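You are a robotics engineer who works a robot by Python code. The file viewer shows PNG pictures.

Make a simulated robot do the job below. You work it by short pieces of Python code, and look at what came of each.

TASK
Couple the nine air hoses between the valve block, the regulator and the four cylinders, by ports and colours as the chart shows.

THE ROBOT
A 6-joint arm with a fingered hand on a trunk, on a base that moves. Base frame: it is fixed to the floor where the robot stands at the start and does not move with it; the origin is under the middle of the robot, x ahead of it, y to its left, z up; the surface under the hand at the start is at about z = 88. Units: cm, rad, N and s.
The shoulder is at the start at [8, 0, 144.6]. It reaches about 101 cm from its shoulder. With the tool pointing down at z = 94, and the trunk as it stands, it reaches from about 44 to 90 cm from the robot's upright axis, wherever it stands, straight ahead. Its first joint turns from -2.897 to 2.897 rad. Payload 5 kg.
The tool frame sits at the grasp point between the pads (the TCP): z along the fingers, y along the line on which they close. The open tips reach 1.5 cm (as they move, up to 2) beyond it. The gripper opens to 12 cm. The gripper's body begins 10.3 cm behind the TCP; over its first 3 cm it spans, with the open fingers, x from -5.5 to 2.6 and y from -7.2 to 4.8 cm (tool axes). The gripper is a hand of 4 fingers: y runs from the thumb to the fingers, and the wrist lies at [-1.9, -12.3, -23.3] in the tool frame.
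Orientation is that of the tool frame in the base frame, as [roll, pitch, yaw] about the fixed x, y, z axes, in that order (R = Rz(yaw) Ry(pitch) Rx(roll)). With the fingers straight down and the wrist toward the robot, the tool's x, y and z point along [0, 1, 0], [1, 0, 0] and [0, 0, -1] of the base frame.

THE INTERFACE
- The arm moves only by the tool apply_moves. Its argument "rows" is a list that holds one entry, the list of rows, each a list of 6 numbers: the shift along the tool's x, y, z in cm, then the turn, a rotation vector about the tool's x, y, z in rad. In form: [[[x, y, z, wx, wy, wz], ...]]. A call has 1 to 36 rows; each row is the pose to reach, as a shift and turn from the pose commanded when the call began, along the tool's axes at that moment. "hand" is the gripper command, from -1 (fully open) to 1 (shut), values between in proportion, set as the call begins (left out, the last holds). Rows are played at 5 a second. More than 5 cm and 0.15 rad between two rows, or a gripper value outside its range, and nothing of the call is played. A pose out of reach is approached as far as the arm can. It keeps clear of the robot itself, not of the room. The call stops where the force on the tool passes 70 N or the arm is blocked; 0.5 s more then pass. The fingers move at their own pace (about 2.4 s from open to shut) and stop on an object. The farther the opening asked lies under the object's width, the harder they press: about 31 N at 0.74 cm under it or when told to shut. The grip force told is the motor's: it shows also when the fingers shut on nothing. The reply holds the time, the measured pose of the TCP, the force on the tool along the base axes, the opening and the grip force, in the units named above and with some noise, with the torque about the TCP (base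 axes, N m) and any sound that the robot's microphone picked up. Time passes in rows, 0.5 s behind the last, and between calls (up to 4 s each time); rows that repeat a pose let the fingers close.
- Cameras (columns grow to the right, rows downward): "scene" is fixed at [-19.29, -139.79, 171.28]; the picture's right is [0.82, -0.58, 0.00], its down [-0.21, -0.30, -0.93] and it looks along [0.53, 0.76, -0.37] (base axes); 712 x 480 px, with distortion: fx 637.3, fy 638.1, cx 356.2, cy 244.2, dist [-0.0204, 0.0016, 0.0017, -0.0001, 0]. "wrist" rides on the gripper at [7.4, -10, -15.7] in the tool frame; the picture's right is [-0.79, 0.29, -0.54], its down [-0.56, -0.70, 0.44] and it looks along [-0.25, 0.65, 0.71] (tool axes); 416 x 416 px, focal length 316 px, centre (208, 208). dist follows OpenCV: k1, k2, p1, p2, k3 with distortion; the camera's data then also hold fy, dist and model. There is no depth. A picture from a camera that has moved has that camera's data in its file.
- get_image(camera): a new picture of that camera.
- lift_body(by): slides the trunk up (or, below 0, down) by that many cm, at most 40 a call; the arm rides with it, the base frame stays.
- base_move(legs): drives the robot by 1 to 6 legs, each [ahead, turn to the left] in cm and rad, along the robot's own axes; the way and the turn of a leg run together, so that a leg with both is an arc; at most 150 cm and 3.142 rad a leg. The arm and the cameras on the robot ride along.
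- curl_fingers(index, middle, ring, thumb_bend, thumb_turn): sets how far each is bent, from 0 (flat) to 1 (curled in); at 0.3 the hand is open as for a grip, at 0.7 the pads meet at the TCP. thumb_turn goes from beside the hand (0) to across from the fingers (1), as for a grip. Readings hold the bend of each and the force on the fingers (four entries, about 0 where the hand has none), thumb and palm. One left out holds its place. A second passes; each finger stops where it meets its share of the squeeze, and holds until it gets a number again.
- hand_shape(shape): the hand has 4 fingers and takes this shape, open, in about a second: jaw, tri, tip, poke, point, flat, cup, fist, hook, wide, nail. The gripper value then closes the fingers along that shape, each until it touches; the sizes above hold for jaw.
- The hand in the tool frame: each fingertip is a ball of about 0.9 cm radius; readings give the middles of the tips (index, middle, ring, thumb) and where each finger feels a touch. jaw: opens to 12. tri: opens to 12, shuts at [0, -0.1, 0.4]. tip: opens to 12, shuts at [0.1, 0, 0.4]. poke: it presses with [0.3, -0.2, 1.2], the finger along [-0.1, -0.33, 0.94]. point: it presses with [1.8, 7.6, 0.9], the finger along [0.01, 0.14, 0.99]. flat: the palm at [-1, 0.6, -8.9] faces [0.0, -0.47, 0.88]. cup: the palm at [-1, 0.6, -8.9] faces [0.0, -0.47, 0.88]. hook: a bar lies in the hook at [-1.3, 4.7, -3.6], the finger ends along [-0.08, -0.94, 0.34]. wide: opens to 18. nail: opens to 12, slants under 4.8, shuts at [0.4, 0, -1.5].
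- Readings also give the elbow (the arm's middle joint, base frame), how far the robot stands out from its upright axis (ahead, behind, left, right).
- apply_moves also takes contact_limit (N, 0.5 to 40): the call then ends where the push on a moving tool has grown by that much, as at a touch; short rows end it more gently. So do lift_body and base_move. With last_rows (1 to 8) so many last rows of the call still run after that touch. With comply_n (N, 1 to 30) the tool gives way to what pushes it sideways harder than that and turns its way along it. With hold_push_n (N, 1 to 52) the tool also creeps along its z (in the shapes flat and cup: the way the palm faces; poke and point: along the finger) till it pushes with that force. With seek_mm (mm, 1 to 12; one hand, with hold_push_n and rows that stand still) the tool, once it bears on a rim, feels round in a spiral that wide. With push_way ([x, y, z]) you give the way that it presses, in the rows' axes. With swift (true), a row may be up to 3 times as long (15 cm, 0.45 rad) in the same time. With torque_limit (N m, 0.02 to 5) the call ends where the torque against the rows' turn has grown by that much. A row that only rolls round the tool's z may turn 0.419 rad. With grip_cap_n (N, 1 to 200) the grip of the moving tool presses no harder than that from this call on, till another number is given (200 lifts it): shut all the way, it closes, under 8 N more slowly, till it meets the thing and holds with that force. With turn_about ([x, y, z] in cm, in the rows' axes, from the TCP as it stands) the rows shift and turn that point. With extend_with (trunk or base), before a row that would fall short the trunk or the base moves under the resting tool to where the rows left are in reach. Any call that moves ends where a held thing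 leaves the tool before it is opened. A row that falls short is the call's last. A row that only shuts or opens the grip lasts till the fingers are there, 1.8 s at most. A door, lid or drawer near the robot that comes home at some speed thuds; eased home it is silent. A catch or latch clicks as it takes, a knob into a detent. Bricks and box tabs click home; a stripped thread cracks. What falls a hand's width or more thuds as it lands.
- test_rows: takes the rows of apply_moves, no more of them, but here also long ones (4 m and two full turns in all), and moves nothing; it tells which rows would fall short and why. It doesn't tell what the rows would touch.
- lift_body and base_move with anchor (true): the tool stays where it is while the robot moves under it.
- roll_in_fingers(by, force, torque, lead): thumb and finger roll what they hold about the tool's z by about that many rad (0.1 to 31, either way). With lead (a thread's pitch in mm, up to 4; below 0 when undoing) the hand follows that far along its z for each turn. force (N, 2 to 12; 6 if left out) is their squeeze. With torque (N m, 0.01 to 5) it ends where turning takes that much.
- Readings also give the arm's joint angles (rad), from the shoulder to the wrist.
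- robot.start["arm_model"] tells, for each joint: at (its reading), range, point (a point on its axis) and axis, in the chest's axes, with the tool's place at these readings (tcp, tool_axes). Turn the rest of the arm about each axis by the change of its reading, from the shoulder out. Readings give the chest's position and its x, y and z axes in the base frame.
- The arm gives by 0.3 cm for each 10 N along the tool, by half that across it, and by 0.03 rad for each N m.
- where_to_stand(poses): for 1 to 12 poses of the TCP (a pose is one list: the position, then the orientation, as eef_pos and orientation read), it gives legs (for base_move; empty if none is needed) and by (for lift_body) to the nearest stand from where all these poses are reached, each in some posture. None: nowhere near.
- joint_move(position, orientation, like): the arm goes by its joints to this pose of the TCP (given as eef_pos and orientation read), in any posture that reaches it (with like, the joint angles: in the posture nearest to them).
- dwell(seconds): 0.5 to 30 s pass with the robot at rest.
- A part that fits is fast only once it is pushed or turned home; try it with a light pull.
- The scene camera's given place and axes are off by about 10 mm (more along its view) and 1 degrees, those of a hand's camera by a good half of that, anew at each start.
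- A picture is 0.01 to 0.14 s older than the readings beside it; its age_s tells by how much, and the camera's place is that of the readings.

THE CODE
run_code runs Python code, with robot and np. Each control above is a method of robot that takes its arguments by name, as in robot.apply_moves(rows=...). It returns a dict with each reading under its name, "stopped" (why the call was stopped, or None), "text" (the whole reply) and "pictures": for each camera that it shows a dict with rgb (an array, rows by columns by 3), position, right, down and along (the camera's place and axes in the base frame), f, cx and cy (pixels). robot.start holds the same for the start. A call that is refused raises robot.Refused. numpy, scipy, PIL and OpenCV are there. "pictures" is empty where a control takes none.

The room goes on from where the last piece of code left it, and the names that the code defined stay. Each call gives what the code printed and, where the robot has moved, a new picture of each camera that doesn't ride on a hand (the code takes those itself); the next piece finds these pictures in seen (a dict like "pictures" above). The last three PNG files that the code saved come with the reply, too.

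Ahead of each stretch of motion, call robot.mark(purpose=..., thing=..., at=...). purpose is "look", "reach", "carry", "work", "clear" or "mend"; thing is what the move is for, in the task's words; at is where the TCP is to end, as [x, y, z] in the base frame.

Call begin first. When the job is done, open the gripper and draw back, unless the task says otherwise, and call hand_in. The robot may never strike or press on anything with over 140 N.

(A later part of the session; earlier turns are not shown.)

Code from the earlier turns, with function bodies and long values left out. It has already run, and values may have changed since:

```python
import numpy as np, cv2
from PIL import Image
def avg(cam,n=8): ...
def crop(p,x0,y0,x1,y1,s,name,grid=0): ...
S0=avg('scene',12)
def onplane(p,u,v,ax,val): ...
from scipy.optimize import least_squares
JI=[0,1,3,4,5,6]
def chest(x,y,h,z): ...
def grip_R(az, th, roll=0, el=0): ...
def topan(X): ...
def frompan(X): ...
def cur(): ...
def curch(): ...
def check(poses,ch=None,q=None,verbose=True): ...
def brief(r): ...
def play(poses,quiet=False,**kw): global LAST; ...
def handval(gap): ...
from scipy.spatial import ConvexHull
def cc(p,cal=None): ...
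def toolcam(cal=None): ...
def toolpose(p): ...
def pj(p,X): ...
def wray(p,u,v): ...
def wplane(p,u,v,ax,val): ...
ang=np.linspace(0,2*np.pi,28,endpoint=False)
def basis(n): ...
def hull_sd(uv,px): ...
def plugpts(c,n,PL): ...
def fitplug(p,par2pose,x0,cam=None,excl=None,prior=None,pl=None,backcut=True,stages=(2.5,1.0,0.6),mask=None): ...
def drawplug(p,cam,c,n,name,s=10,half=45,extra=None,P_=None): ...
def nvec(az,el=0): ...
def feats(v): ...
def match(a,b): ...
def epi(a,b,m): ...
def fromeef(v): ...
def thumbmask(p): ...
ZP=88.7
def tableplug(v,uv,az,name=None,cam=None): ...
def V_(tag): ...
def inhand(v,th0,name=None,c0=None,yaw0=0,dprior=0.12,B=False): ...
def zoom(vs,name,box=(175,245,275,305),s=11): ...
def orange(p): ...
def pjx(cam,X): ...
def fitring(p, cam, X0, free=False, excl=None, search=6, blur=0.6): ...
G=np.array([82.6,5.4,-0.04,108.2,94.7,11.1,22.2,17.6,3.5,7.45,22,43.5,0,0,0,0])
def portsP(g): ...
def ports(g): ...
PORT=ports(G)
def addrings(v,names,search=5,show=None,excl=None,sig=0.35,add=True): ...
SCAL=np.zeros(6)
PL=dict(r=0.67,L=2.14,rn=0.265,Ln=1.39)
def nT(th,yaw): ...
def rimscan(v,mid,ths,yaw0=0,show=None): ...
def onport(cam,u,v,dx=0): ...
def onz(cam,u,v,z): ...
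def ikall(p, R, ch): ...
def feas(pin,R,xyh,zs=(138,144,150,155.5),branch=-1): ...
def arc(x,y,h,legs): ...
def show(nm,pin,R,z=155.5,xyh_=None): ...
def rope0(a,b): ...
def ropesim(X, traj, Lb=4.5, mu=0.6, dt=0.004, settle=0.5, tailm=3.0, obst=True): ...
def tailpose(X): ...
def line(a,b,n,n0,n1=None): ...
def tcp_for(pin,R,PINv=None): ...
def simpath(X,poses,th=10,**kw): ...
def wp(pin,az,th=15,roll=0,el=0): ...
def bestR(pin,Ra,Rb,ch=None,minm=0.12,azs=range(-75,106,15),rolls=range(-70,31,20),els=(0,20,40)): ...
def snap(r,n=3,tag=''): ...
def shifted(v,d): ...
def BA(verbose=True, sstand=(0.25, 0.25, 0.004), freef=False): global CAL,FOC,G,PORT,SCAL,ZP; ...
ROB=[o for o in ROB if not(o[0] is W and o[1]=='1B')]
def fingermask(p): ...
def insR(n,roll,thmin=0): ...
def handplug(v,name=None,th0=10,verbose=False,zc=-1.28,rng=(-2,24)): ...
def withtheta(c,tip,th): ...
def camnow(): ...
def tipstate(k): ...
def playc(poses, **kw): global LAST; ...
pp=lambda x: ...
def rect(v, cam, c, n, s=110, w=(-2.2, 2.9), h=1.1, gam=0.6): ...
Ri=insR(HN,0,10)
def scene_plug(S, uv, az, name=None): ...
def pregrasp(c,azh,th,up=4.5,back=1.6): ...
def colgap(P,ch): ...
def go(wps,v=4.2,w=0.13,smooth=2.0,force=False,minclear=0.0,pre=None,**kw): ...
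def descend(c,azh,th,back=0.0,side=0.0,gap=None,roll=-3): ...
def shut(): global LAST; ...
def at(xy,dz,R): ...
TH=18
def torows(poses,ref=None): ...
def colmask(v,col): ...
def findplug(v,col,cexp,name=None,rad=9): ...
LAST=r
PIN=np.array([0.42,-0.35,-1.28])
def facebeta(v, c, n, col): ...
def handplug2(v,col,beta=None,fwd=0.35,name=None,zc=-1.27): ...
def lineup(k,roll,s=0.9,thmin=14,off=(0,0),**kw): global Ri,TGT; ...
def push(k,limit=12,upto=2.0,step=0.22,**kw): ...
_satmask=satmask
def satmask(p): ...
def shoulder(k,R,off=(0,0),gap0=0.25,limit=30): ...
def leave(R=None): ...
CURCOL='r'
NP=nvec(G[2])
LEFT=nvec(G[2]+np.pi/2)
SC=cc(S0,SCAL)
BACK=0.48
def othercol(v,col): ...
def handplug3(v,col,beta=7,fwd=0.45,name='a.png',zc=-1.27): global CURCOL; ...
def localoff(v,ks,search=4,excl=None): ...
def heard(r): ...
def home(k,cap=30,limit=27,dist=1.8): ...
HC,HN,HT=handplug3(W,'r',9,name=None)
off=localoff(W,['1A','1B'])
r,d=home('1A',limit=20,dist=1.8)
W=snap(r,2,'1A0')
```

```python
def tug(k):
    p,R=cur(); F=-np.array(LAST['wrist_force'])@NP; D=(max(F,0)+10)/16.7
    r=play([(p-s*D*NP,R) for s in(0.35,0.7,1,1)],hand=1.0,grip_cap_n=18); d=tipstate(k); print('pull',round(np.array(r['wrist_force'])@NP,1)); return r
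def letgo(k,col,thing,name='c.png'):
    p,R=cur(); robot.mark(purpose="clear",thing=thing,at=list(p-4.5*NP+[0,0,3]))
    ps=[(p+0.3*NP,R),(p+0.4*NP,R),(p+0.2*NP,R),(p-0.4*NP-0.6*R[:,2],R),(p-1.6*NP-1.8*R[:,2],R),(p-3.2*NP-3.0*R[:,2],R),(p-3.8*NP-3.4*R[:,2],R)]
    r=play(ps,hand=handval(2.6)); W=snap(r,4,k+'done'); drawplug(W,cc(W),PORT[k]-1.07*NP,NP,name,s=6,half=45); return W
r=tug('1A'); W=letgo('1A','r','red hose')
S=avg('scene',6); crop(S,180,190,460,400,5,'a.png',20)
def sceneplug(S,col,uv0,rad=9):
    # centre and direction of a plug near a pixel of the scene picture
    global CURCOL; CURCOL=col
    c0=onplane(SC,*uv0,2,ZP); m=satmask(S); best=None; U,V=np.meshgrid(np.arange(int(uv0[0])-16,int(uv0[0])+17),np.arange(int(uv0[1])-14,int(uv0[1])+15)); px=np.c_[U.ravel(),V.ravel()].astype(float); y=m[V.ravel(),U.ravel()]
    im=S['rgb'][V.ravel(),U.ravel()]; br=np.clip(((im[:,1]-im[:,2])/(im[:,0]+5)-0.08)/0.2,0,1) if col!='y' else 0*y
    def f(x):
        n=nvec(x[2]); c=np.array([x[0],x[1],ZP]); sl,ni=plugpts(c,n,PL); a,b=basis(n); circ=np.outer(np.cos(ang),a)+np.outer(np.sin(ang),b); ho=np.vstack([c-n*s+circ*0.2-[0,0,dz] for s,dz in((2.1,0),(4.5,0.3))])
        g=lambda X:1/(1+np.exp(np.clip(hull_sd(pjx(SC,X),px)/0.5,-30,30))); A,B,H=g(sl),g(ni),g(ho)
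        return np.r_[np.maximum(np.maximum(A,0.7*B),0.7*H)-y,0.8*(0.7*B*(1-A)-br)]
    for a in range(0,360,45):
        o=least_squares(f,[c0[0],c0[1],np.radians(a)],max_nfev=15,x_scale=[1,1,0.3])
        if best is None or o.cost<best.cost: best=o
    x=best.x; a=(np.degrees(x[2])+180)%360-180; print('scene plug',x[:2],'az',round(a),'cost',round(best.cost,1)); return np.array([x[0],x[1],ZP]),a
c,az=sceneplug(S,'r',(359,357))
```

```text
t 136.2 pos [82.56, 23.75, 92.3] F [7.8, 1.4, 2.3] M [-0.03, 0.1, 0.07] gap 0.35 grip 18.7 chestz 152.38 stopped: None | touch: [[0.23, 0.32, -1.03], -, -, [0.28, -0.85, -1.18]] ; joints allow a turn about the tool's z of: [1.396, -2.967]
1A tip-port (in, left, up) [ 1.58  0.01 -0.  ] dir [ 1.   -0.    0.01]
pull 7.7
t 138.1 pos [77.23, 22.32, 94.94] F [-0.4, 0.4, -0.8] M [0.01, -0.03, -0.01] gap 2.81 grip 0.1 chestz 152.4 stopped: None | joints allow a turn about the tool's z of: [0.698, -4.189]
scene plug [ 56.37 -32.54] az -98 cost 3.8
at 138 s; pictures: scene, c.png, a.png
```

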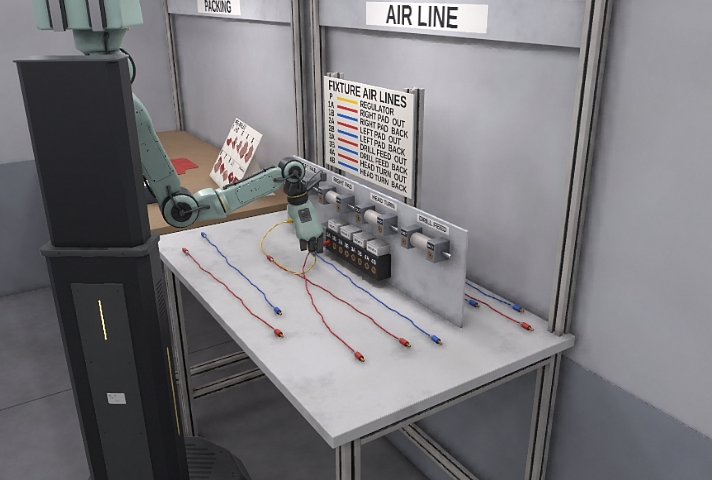

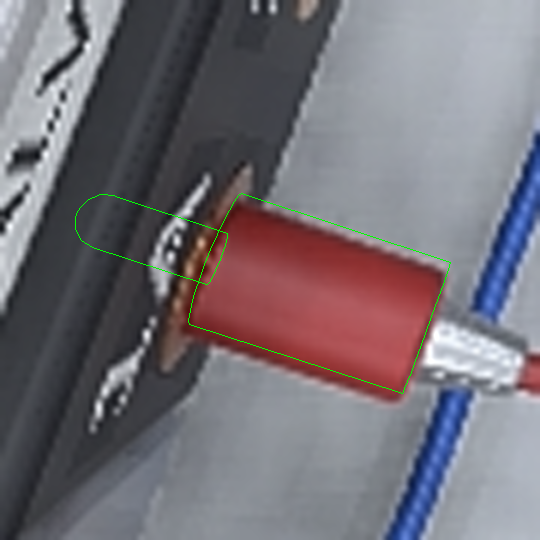

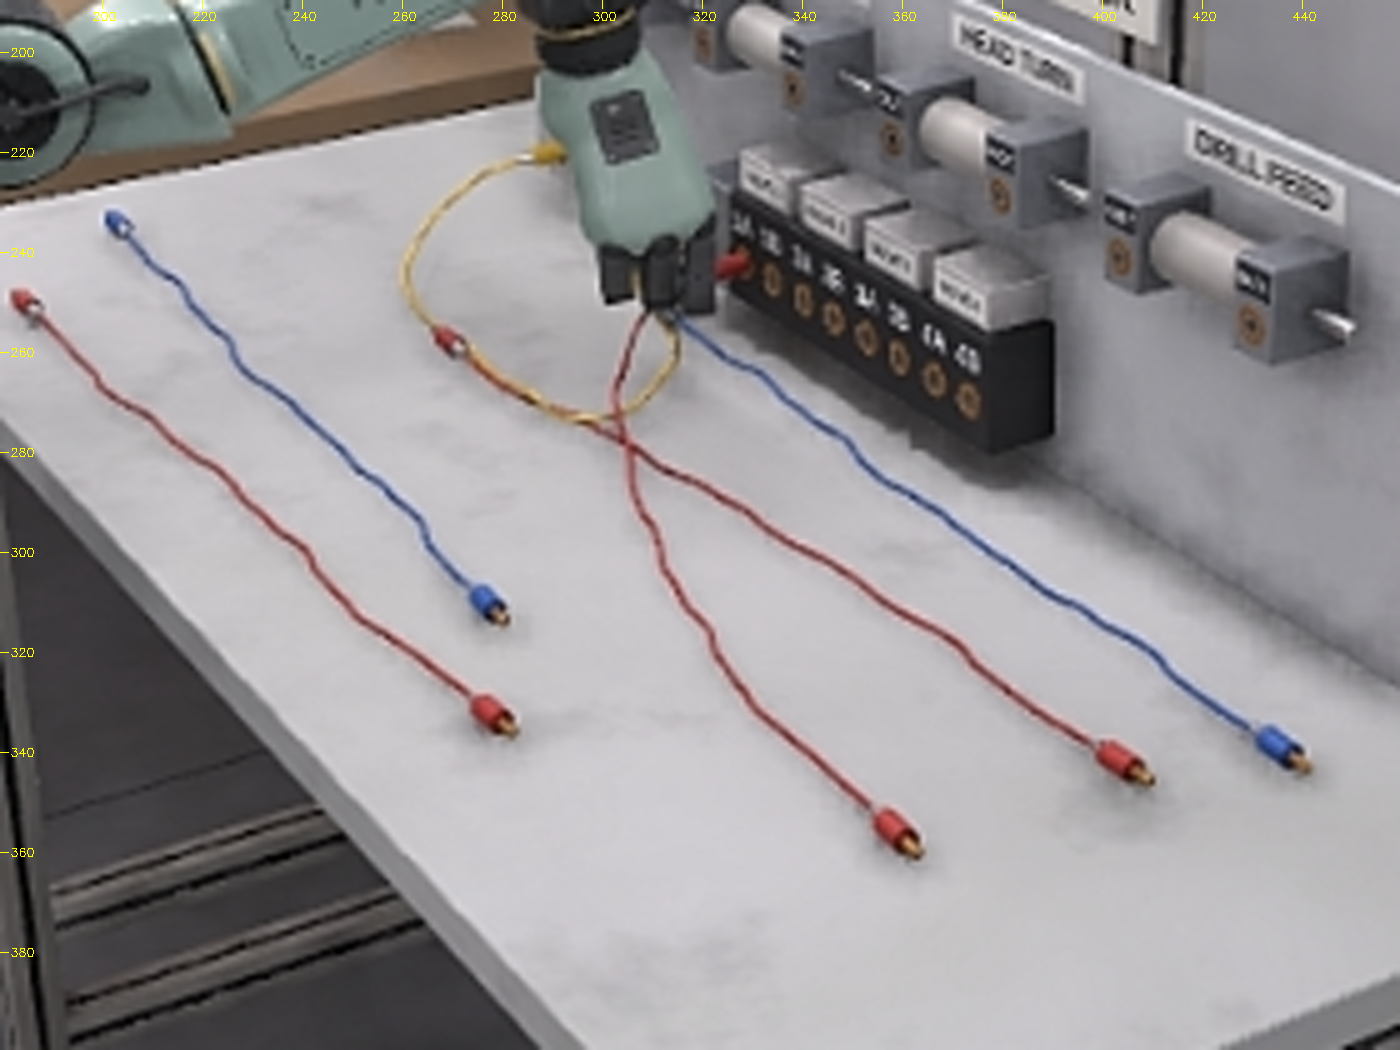

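```python
def feas2(pin,R,xyh,zs=(138,142,146,150,153,155.5)):
    b=None
    for z in zs:
        ch=chest(*xyh,z)
        for m,q,P in ikall(np.array(pin,float)-R@PIN,R,ch):
            if q[5]>0: continue
            m=min(m,(q[3]-0.45),(colgap(P,ch)-4.3)/15,(P[2][2]-97)/15)
            if b is None or m>b[0]: b=(round(float(m),2),z,q,P)
    return b
PS=[('r2b',[56.4,-32.5,88.9],grip_R(-96,18,0)),('RPo',PORT['RPo']-[1.3,0,0],grip_R(-2.6,16,25)),('b1b',[52,-0.4,88.9],grip_R(-88,18,0)),('r1b',[46.3,-11.1,88.9],grip_R(-90,18,0)),('1B',PORT['1B']-[1.3,0,0],grip_R(-2.6,16,33)),('LPo',PORT['LPo']-[1.3,0,0],grip_R(-2.6,16,25)),('RPb',PORT['RPb']-[1.3,0,0],grip_R(-2.6,16,15)),('b1a',[58,66,88.9],grip_R(95,18,0)),('r1a',[47.5,56,88.9],grip_R(95,18,0)),('b2B',[76.6,-37,88.9],grip_R(86,0,0))]
print([p[0] for p in PS])
for s in[(19.9,24.5,0.92),(24,24,0.5),(27,26,0.4),(24,20,0.4),(22,16,0.5),(27,22,0.3),(20,10,0.6),(24,24,0.1)]:
    print(s,[(feas2(p,R,s) or ['--',0])[:2] for _,p,R in PS])
```

```text
['r2b', 'RPo', 'b1b', 'r1b', '1B', 'LPo', 'RPb', 'b1a', 'r1a', 'b2B']
(19.9, 24.5, 0.92) [['--', 0], (0.19, 155.5), (0.12, 155.5), (0.27, 155.5), (0.58, 155.5), (0.16, 155.5), (0.28, 155.5), (0.61, 155.5), (-0.28, 138), ['--', 0]]
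(24, 24, 0.5) [(0.25, 142), (0.11, 155.5), (0.09, 155.5), (0.26, 155.5), (0.52, 155.5), (0.07, 155.5), (0.2, 155.5), (0.55, 155.5), (-0.03, 138), ['--', 0]]
(27, 26, 0.4) [(0.29, 142), (0.09, 155.5), (0.13, 155.5), (0.31, 155.5), (0.5, 155.5), (0.03, 155.5), (0.19, 155.5), (0.43, 155.5), (0.11, 138), ['--', 0]]
(24, 20, 0.4) [(0.25, 146), (0.09, 155.5), (0.03, 155.5), (0.2, 155.5), (0.5, 155.5), (0.08, 155.5), (0.16, 155.5), (0.69, 155.5), (0.24, 155.5), ['--', 0]]
(22, 16, 0.5) [(0.27, 150), (0.1, 155.5), ['--', 0], (0.14, 155.5), (0.51, 155.5), (0.13, 155.5), (0.15, 155.5), (0.8, 155.5), (0.33, 155.5), (0.18, 138)]
(27, 22, 0.3) [(0.27, 150), (0.06, 155.5), (0.07, 155.5), (0.26, 155.5), (0.49, 155.5), (0.03, 155.5), (0.14, 155.5), (0.63, 155.5), (0.34, 155.5), (-0.04, 138)]
(20, 10, 0.6) [(0.27, 153), (0.12, 155.5), ['--', 0], (0.05, 155.5), (0.52, 155.5), (0.22, 155.5), (0.14, 155.5), (0.93, 150), (0.59, 155.5), (0.46, 138)]
(24, 24, 0.1) [(0.29, 146), (0.09, 155.5), (0.05, 155.5), (0.23, 155.5), (0.5, 155.5), (0.06, 155.5), (0.16, 155.5), (0.64, 155.5), (0.39, 155.5), ['--', 0]]
at 138 s; pictures: none, as the robot has not moved
```

```python
s=arc(19.9,24.5,0.923,[[0,-0.5],[4.5,-0.05]]); print(s,[(feas2(p,R,s) or ['--',0])[:2] for _,p,R in PS[:4]])
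robot.mark(purpose="reach",thing="red hose",at=[c[0],c[1],87.5])
r=go([wp([72,19,103],-12,16,20),wp([69,10,108],-28,16,10)])
r=robot.base_move(legs=[[0,-0.5],[4.5,-0.05]]); LAST=r; brief(r); print(r['robot x, y, heading'],r['chest position']); STAND=4
r=robot.lift_body(by=-10.5); LAST=r; brief(r)
r=go([pregrasp(c,-96,TH,4.5,1.5)])
W=snap(r,3,'r2b_pre'); c,az=findplug(W,'r',c,'a.png'); crop(W,0,0,416,416,1.6,'b.png',50)
```

```text
(np.float64(24.047838848157454), np.float64(26.243907821893874), 0.37300000000000005) [(0.21, 138), (0.11, 155.5), (0.11, 155.5), (0.28, 155.5)]
check n=6 ikerr=0.009 jointmargin=(np.float64(0.0), 5, 5) maxstep=0.13 clear=(6.8, 'thumb1', 'valve', 0) q=[ 1.16  0.21  0.    2.   -0.59 -2.01  1.63]
t 139.7 pos [69.03, 9.86, 106.71] F [-0.7, -0.2, 0.2] M [-0.02, 0.02, -0.01] gap 2.81 grip 0.0 chestz 152.4 stopped: None | joints allow a turn about the tool's z of: [0.0, -3.316]
t 142.8 pos [57.81, -12.12, 106.79] F [-0.1, 0.1, -0.5] M [-0.02, -0.01, 0.03] gap 2.81 grip 0.0 chestz 152.4 stopped: None | 
[24.1, 26.33, 0.365] [23.76, 26.24, 152.4]
t 144.7 pos [58.01, -12.08, 96.31] F [0.0, -0.9, 0.2] M [0.01, -0.02, 0.01] gap 2.81 grip 0.0 chestz 141.95 stopped: None | 
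check n=7 ikerr=0.003 jointmargin=(np.float64(0.0), 5, 0) maxstep=0.23 clear=(4.8, 'thumb1', 'table', 6) q=[ 1.28  0.75  0.    0.87 -0.73 -1.87  2.3 ]
t 146.5 pos [56.81, -29.89, 91.5] F [-0.5, 0.2, -0.4] M [0.03, 0.01, 0.01] gap 2.81 grip 0.0 chestz 141.95 stopped: None | joints allow a turn about the tool's z of: [0.698, -5.236]
plug [ 56.4  -32.48  88.79] az -97.7 err 0.088
at 147 s; pictures: scene, a.png, b.png
```

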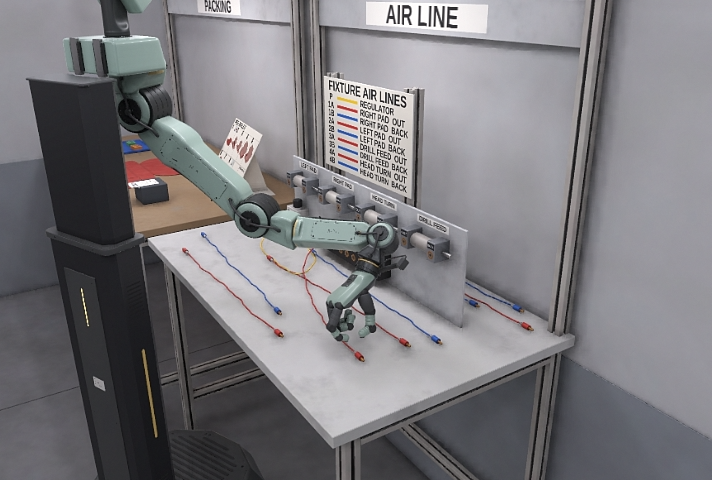

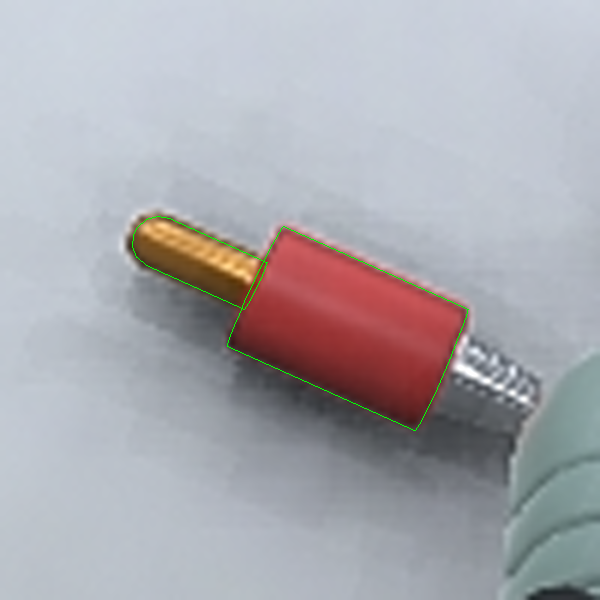

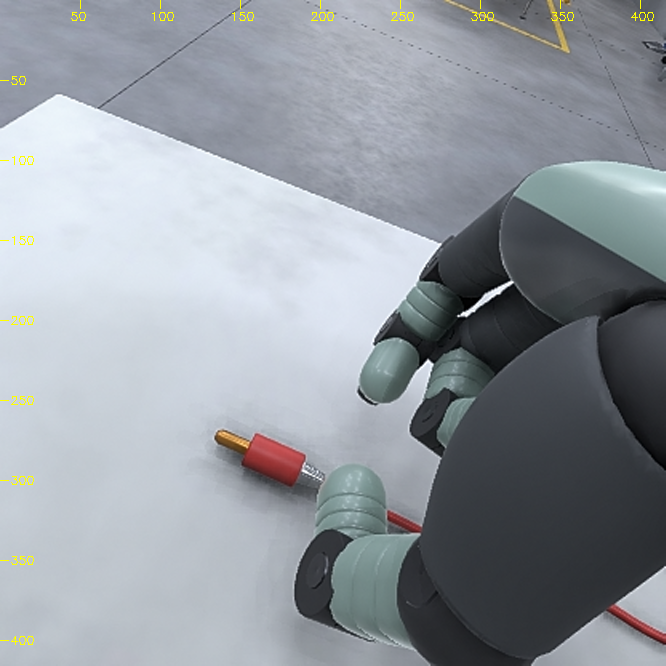

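```python
r=descend(c,az,TH,back=BACK); r=shut()
robot.mark(purpose="carry",thing="red hose",at=list(PORT['RPo']))
p,R=cur(); r=play([(p+[0,0.2,0.6],R),(p+[0,1,2],R),(p+[0,2.5,3.5],R)],grip_cap_n=12,hand=1.0)
r=robot.lift_body(by=13.6); LAST=r; brief(r); print(r['finger forces'])
for pin,a,th,ro in[([58,0,104],-40,22,10),([60,20,106],0,25,10),([62,28,106],10,25,15),(PORT['RPo']-8.5*NP,6,25,20),(PORT['RPo']-8.5*NP,6,16,20),(PORT['RPo']-8.5*NP,15,20,25),(PORT['RPo']-3.8*NP,-2.6,16,25),(PORT['RPo']-3.8*NP,-2.6,16,0),(PORT['RPo']-3.8*NP,-2.6,16,40),(PORT['RPo']-3.8*NP,-2.6,16,-25)]:
    R=grip_R(a,th,ro); print(np.round(pin),a,th,ro,[(round(m,2),q[JI].round(2)) for m,q,P in ikall(tcp_for(pin,R),R,curch()) if q[5]<0])
```

```text
check n=10 ikerr=0.000 jointmargin=(np.float64(0.19), 5, 0) maxstep=0.13 clear=(-0.0, 'thumb1', 'table', 9) q=[ 1.31  0.96  0.    0.3  -0.69 -1.6   2.53]
t 149.5 pos [56.34, -31.9, 87.6] F [-0.4, 0.1, 1.8] M [0.01, -0.04, 0.0] gap 2.76 grip 0.2 chestz 141.95 stopped: stopped in row 9: the force on the tool changed by as much as was asked; the commanded pose now lies on the row's line, as far along as the tool got | touch: [-, -, -, [-0.31, -2.54, -0.69]] ; joints allow a turn about the tool's z of: [0.0, -4.363] ; stopped in row 9: the force on the tool changed by as much as was asked; the commanded pose now lies on the row's line, as far along as the tool got
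tips [ 54.06 -31.59  89.22] [ 58.57 -31.99  89.14] want [ 56.47 -32.    88.98]
t 152.1 pos [56.42, -31.82, 87.46] F [0.5, 0.3, 5.6] M [0.04, -0.06, 0.04] gap 0.79 grip 4.4 chestz 141.95 stopped: None | mean force: [-0.09, 0.18, 3.89] ; touch: [[0.57, 0.47, -1.31], -, -, [0.01, -1.28, -1.2]] ; joints allow a turn about the tool's z of: [0.0, -4.363]
[[0.63, 1.08, -1.58], [-1.1, -0.22, -6.67], [-3.31, -0.54, -7.63], [0.35, -1.61, -1.71]] [5.1, 0.0, 0.0, 0.0, 7.9, 0.0]
t 153.2 pos [56.48, -29.12, 90.79] F [-0.5, 0.2, 0.0] M [-0.01, 0.02, 0.0] gap 0.53 grip 11.8 chestz 141.95 stopped: None | touch: [[0.4, 0.41, -1.32], -, -, [0.26, -0.89, -1.36]] ; joints allow a turn about the tool's z of: [0.698, -5.236]
t 155.5 pos [56.3, -29.3, 104.44] F [-0.5, 1.0, -0.8] M [0.04, 0.02, -0.04] gap 0.52 grip 12.3 chestz 155.46 stopped: None | touch: [[0.49, 0.39, -1.28], -, -, [0.24, -0.86, -1.4]]
[10.0, 0.1, 0.0, 0.0, 9.9, 0.0]
[ 58   0 104] -40 22 10 [(np.float64(0.31), array([ 0.95, -0.19,  2.19, -0.52, -1.69,  1.7 ]))]
[ 60  20 106] 0 25 10 [(np.float64(0.12), array([ 0.4 , -0.49,  2.44, -0.47, -1.55,  1.63]))]
[ 62  28 106] 10 25 15 [(np.float64(0.13), array([ 0.18, -0.45,  2.44, -0.41, -1.62,  1.69]))]
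[ 76.  28. 107.] 6 25 20 [(np.float64(0.27), array([ 0.29, -0.06,  2.18, -0.32, -1.74,  1.65]))]
[ 76.  28. 107.] 6 16 20 [(np.float64(0.11), array([ 0.3 ,  0.03,  2.13, -0.32, -1.9 ,  1.53]))]
[ 76.  28. 107.] 15 20 25 [(np.float64(0.19), array([ 0.4 , -0.01,  2.16, -0.15, -1.81,  1.4 ]))]
[ 80.  28. 107.] -2.6 16 25 [(np.float64(0.09), array([ 0.33,  0.15,  1.99, -0.26, -1.92,  1.68]))]
[ 80.  28. 107.] -2.6 16 0 [(np.float64(0.11), array([ 0.1 ,  0.16,  1.87, -0.74, -1.9 ,  1.68]))]
[ 80.  28. 107.] -2.6 16 40 [(np.float64(0.1), array([ 0.49,  0.15,  1.98,  0.05, -1.91,  1.7 ]))]
[ 80.  28. 107.] -2.6 16 -25 [(np.float64(0.13), array([-0.06,  0.19,  1.62, -1.16, -1.88,  1.72]))]
at 156 s; pictures: scene
```

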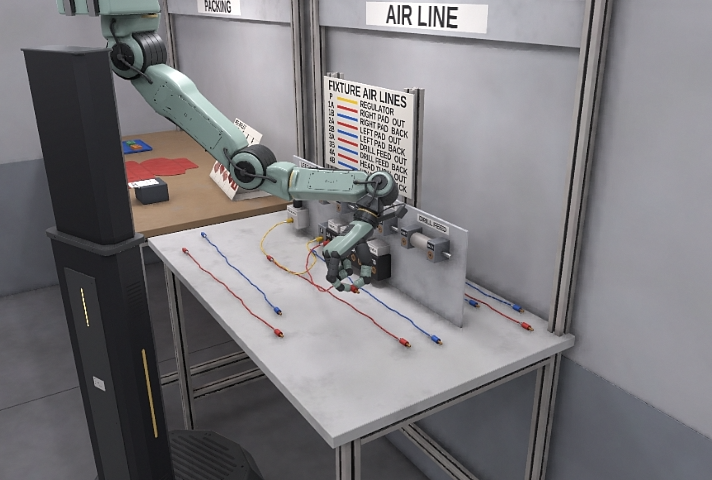

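```python
r=go([wp([59,-2,105],-45,22,5),wp([64,24,107],0,23,5),wp(PORT['RPo']-8.5*NP+[0,0,0.5],6,19,5)]); print(r['finger forces'])
W=snap(r,6,'RPo9'); HC,HN,HT=handplug3(W,'r',7); addrings(W,['RPo','RPb'],search=5,show='b.png',add=False)
```

```text
check n=18 ikerr=0.000 jointmargin=(np.float64(0.08), 5, 1) maxstep=0.26 clear=(8.1, 'index1', 'RPo', 17) q=[ 0.13 -0.01  0.    2.11 -0.62 -1.82  1.58]
would fall short: row 12, 13, 14, 15 (row 12: the arm would meet the robot's body; short by 3.7 cm and 0.105 rad; another posture of the arm reaches the last pose; with extend_with the robot looks for a place from which the rows are in reach)
fingertips at the last pose, as now bent (base frame): [[75.7, 27.0, 107.7], [72.3, 27.5, 112.5], [69.9, 27.4, 112.6], [75.1, 29.5, 108.0]]
Traceback (most recent call last):
  File "code84", line 2, in <module>
    r=go([wp([59,-2,105],-45,22,5),wp([64,24,107],0,23,5),wp(PORT['RPo']-8.5*NP+[0,0,0.5],6,19,5)]); print(r['finger forces'])
  File "code58", line 6, in go
    if not force and (not ok or worst[0]<minclear): raise RuntimeError('plan refused')
                                                    ^^^^^^^^^^^^^^^^^^^^^^^^^^^^^^^^^^
RuntimeError: plan refused
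at 156 s; pictures: scene
```

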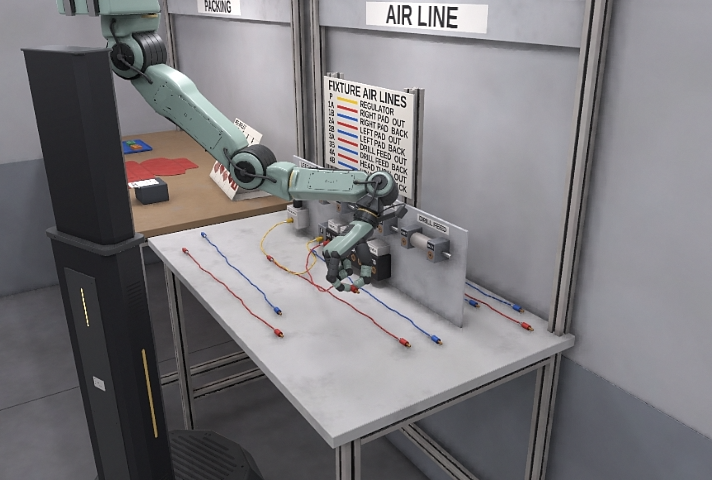

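```python
r=go([wp([62,-2,105],-45,22,5),wp([70,21,107],-5,22,5),wp(PORT['RPo']-8.5*NP+[0,0,0.5],6,19,5)]); print(r['finger forces'])
W=snap(r,6,'RPo9'); HC,HN,HT=handplug3(W,'r',7); addrings(W,['RPo','RPb'],search=5,show='b.png',add=False)
```

```text
check n=17 ikerr=0.000 jointmargin=(np.float64(0.08), 5, 1) maxstep=0.24 clear=(8.1, 'index1', 'RPo', 16) q=[ 0.13 -0.01  0.    2.11 -0.62 -1.82  1.58]
t 159.4 pos [75.38, 28.03, 106.21] F [0.5, -0.7, 0.9] M [0.01, 0.04, 0.01] gap 0.51 grip 11.6 chestz 155.47 stopped: None | touch: [[0.29, 0.36, -1.12], -, -, [0.28, -0.91, -1.45]] ; joints allow a turn about the tool's z of: [0.175, -1.047]
[10.4, 0.1, 0.0, 0.1, 9.8, 0.1]
in hand: beta 7 centre [ 0.97 -0.41 -1.09] theta 16.6 yaw -4.8 tip [ 3.32 -0.61 -0.39] err 0.181
RPo [ 86.12 197.45] d [ 0.59 -3.69] amp [1.04] e 0.117 1.0
RPb [184.98 100.32] d [ 1.58 -3.21] amp [0.8] e 0.065 1.0
at 160 s; pictures: scene, a.png, b.png
```

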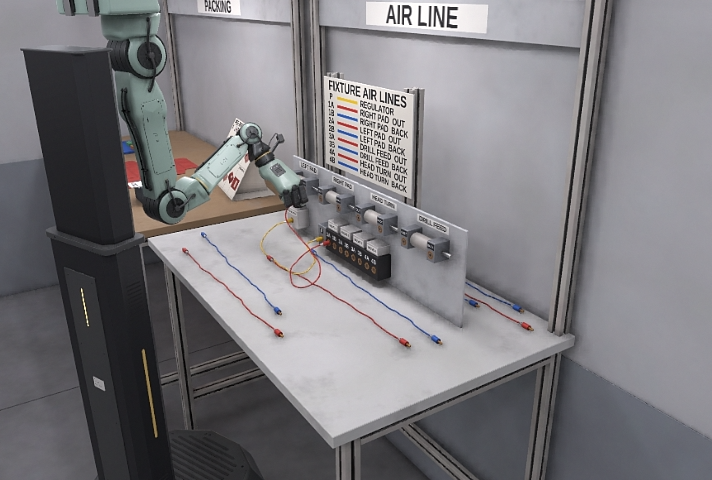

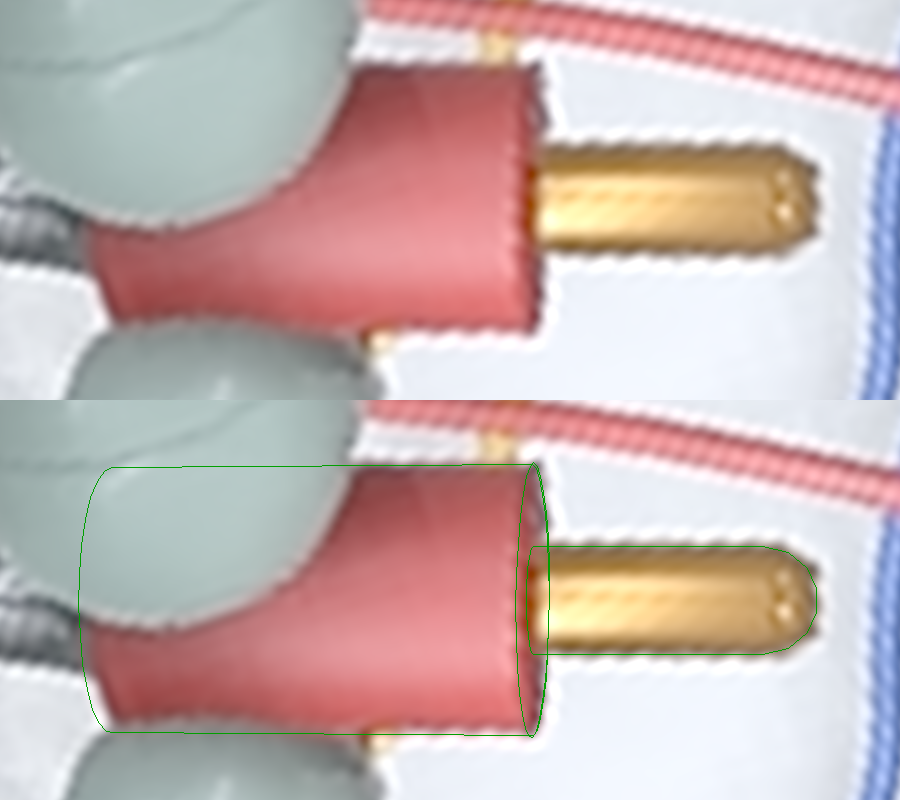

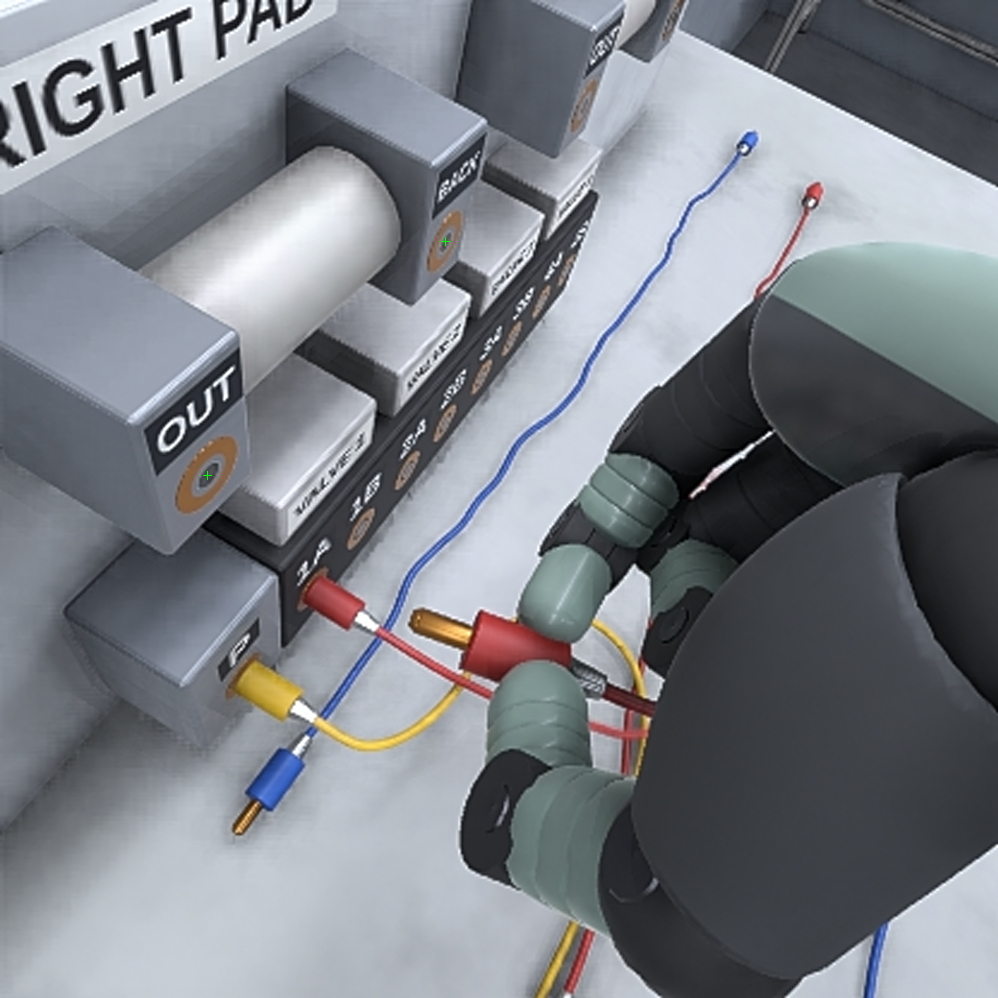

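```python
def remap(v,ks,sig=0.5,search=5):
    global NP,LEFT,SC
    addrings(v,ks,search=search,sig=sig); rr=BA(False); NP=nvec(G[2]); LEFT=nvec(G[2]+np.pi/2); SC=cc(S0,SCAL); print('map',G[:5],'res',rr['ring'].reshape(-1,2)[-len(ks):].ravel())
remap(W,['RPo','RPb','1B','2A'])
HC,HN,HT=handplug3(W,'r',5.5,name=None); off=localoff(W,['RPo'])
d=lineup('RPo',5,off=off)
robot.mark(purpose="work",thing="red hose",at=list(PORT['RPo']+1.4*NP-Ri@HT))
r,d=push('RPo',limit=11,upto=1.3,grip_cap_n=15)
W=snap(r,3,'RPo0'); crop(W,110,170,310,350,4,'a.png',20)
```

```text
RPo [ 86.12 197.45] d [ 0.59 -3.69] amp [1.04] e 0.117 1.0
RPb [184.98 100.32] d [ 1.58 -3.21] amp [0.8] e 0.065 1.0
1B [145.44 216.09] d [-3.81 -3.97] amp [0.04] e 0.033 1.0
2A [164.01 197.03] d [-4.31  1.11] amp [0.1] e 0.076 1.0
map [ 83.25   5.09  -0.05 107.17  93.5 ] res [-0.6  -0.2  -3.33  1.31  6.9   3.28  7.73 -6.39]
in hand: beta 5.5 centre [ 0.96 -0.39 -1.08] theta 17.9 yaw -4.0 tip [ 3.29 -0.56 -0.32] err 0.182
RPo px [0.29 0.11] amp [1.04] 0.12
local offset (in,left,up) -0.02 -0.0 0.0
check n=5 ikerr=0.000 jointmargin=(np.float64(0.08), 5, 2) maxstep=0.09 clear=(1.2, 'thumb1', 'barrel', 4) q=[ 0.15  0.22  0.    1.82 -0.66 -1.89  1.76]
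t 161.2 pos [80.4, 27.69, 105.89] F [-0.1, -0.1, 0.7] M [-0.01, 0.03, 0.02] gap 0.51 grip 12.3 chestz 155.47 stopped: None | touch: [[0.28, 0.37, -1.2], -, -, [0.26, -0.92, -1.36]] ; joints allow a turn about the tool's z of: [0.175, -3.491]
RPo tip-port (in, left, up) [-0.8  -0.1   0.02] dir [ 1.   -0.   -0.01]
t 163.3 pos [81.39, 27.73, 105.72] F [-3.9, 0.0, -0.1] M [-0.03, -0.07, -0.02] gap 0.56 grip 15.3 chestz 155.46 stopped: stopped in row 8: the force on the tool changed by as much as was asked; the commanded pose now lies on the row's line, as far along as the tool got | touch: [[0.27, 0.41, -1.1], -, -, [0.17, -0.9, -1.37]] ; joints allow a turn about the tool's z of: [0.175, -3.491] ; stopped in row 8: the force on the tool changed by as much as was asked; the commanded pose now lies on the row's line, as far along as the tool got
RPo tip-port (in, left, up) [ 0.23  0.22 -0.16] dir [ 1.   -0.    0.01]
[13.6, 0.0, 0.0, 0.0, 12.9, 0.1] [0.43, 1.04, -1.39] [0.17, -1.5, -1.74]
at 163 s; pictures: scene, a.png
```

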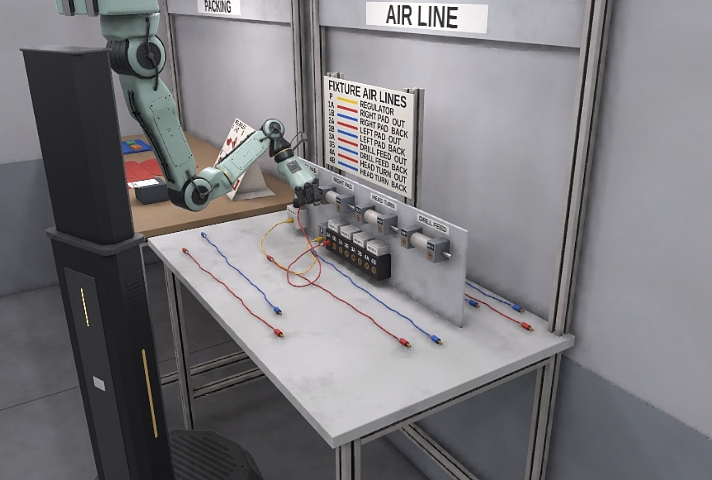

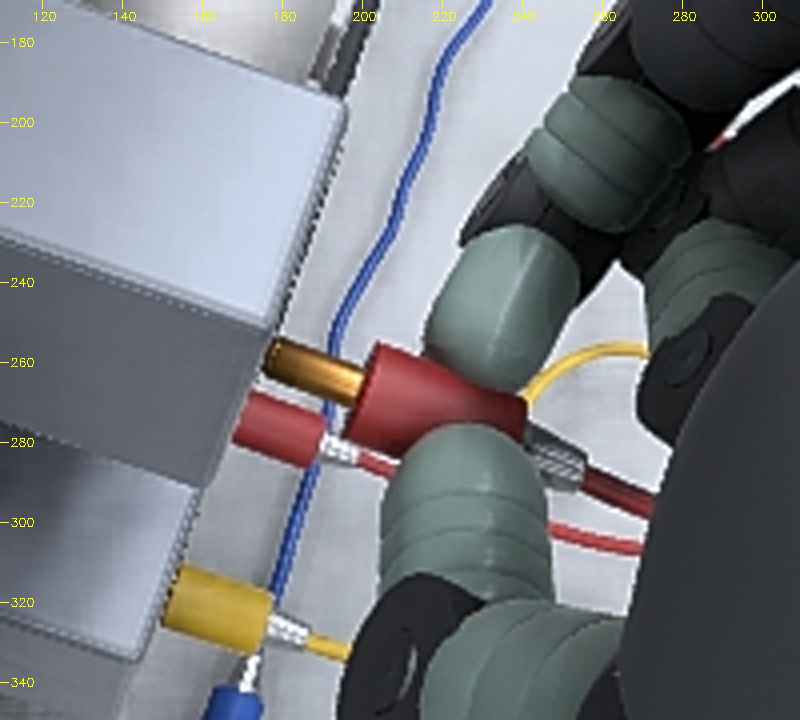

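```python
ROB=[o for o in ROB if not(o[0]['tag']=='RPo9' and o[1] in('1B','2A'))]; rr=BA(False); NP=nvec(G[2]); LEFT=nvec(G[2]+np.pi/2); SC=cc(S0,SCAL); print(G[:5],rr['ring'][-4:],PORT['RPo'],TGT)
h=handplug3(W,'r',4,fwd=0.3); tp,tR=toolpose(W); print('tip-port',topan(tp+tR@h[2])[0]-topan(PORT['RPo'])[0],tR@h[1]); print(pj(cc(W),PORT['RPo']),pj(toolcam(),h[2]))
```

```text
[ 83.18   5.06  -0.05 107.16  93.48] [ 0.68 -0.07 -1.7   1.45] [ 84.23  27.53 107.16] [ 84.26  27.54 107.17]
in hand: beta 4 centre [ 0.71 -0.36 -1.15] theta 19.8 yaw -2.6 tip [ 3.02 -0.47 -0.31] err 0.229
tip-port [ 0.    0.17 -0.24] [ 1.   -0.07 -0.03]
[[177.13 253.32]] [[175.37 258.  ]]
at 163 s; pictures: a.png
```

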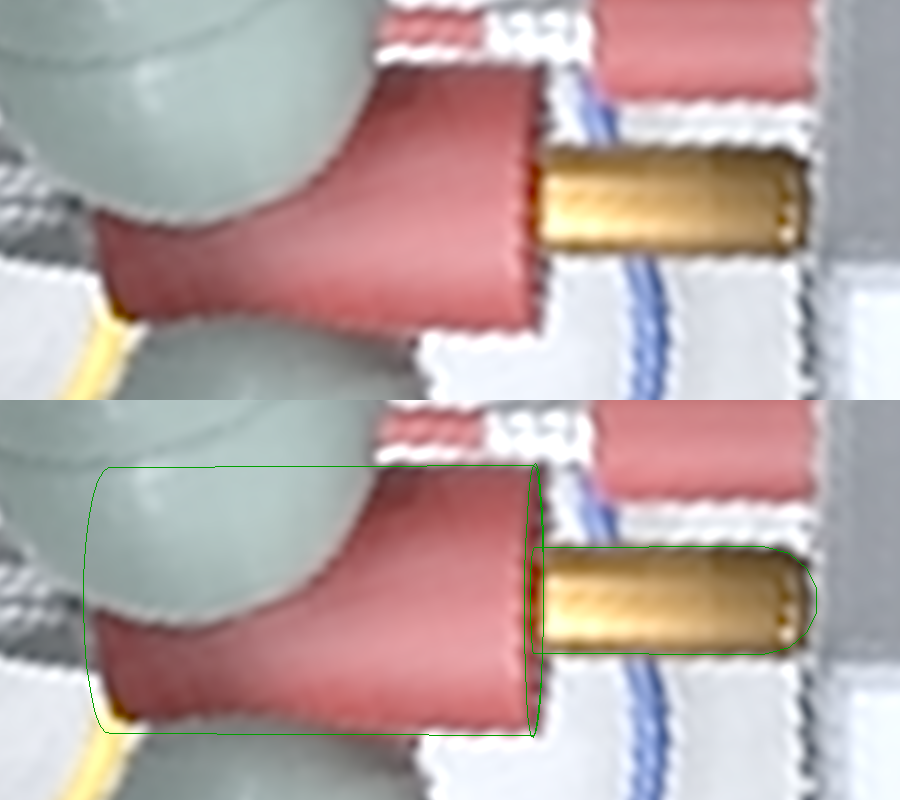

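```python
HC,HN,HT=h; TGT=PORT['RPo'].copy(); Ri=insR(HN,5,14)
ps=[(TGT+s*NP-Ri@HT,Ri) for s in(-0.35,-0.45)]; r=playc(ps); d=tipstate('RPo')
r,d=push('RPo',limit=11,upto=1.3)
W=snap(r,3,'RPo1'); crop(W,110,170,310,350,4,'a.png',20)
```

```text
t 163.9 pos [81.15, 27.56, 105.83] F [-0.1, 0.3, 0.5] M [0.0, -0.02, 0.01] gap 0.5 grip 6.7 chestz 155.48 stopped: None | touch: [[0.44, 0.44, -1.2], -, -, [0.18, -0.92, -1.43]] ; joints allow a turn about the tool's z of: [0.175, -3.491]
RPo tip-port (in, left, up) [-0.32 -0.11  0.  ] dir [ 1.  0. -0.]
t 166.0 pos [81.75, 27.7, 105.85] F [-2.3, -0.9, 0.0] M [0.01, 0.0, 0.01] gap 0.59 grip 15.0 chestz 155.6 stopped: stopped in row 7: the force on the tool changed by as much as was asked; the commanded pose now lies on the row's line, as far along as the tool got | touch: [[0.34, 0.41, -0.92], -, -, [0.21, -0.93, -1.17]] ; joints allow a turn about the tool's z of: [0.175, -3.491] ; stopped in row 7: the force on the tool changed by as much as was asked; the commanded pose now lies on the row's line, as far along as the tool got
RPo tip-port (in, left, up) [ 0.14  0.15 -0.04] dir [1. 0. 0.]
[15.1, 0.1, 0.1, 0.1, 13.6, 0.0] [0.45, 0.99, -1.51] [0.27, -1.47, -1.71]
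at 166 s; pictures: scene, a.png
```

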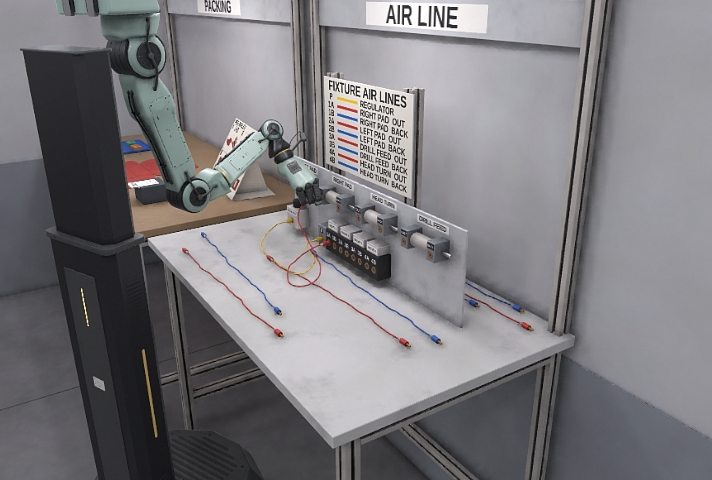

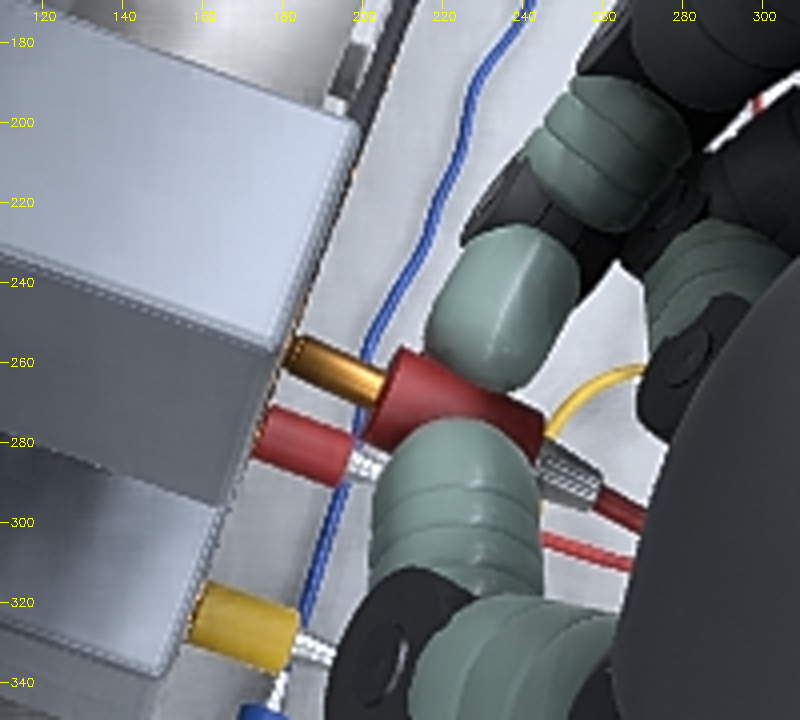

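```python
def seek(k,mm=5,force=11):
    global LAST
    p,R=cur(); r=robot.apply_moves(rows=[[[0,0,0,0,0,0]]*3],hold_push_n=force,seek_mm=mm,push_way=(R.T@NP).tolist()); LAST=r; brief(r); d=tipstate(k); print(r['finger forces']); return r,d
h1=handplug3(W,'r',0,fwd=0.05,name='c.png'); tp,tR=toolpose(W); print('tip-port',topan(tp+tR@h1[2])[0]-topan(PORT['RPo'])[0],tR@h1[1])
r,d=seek('RPo')
W=snap(r,3,'RPo2'); crop(W,110,170,310,350,4,'a.png',20)
```

```text
in hand: beta 0 centre [ 0.47 -0.39 -1.21] theta 21.4 yaw 4.2 tip [ 2.76 -0.21 -0.32] err 0.219
tip-port [-0.13 -0.1  -0.18] [ 0.99 -0.16 -0.04]
t 172.5 pos [82.19, 27.75, 105.87] F [-4.4, -0.5, 2.3] M [-0.01, -0.06, -0.01] gap 0.46 grip 14.9 chestz 155.6 stopped: stopped in row 3: it sank and bears again, or is held from two sides; the commanded pose is now the measured one | mean force: [-5.73, 0.11, 0.22] ; touch: [[0.3, 0.39, -1.06], -, -, [0.24, -0.92, -1.05]] ; joints allow a turn about the tool's z of: [0.175, -3.665] ; the tool went since the first touch: [0.54, 0.16, 0.09] ; stopped in row 3: it sank and bears again, or is held from two sides; the commanded pose is now the measured one
RPo tip-port (in, left, up) [0.61 0.29 0.11] dir [1.   0.   0.01]
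[13.6, 0.1, 0.0, 0.0, 14.3, 0.1]
at 173 s; pictures: scene, c.png, a.png
```

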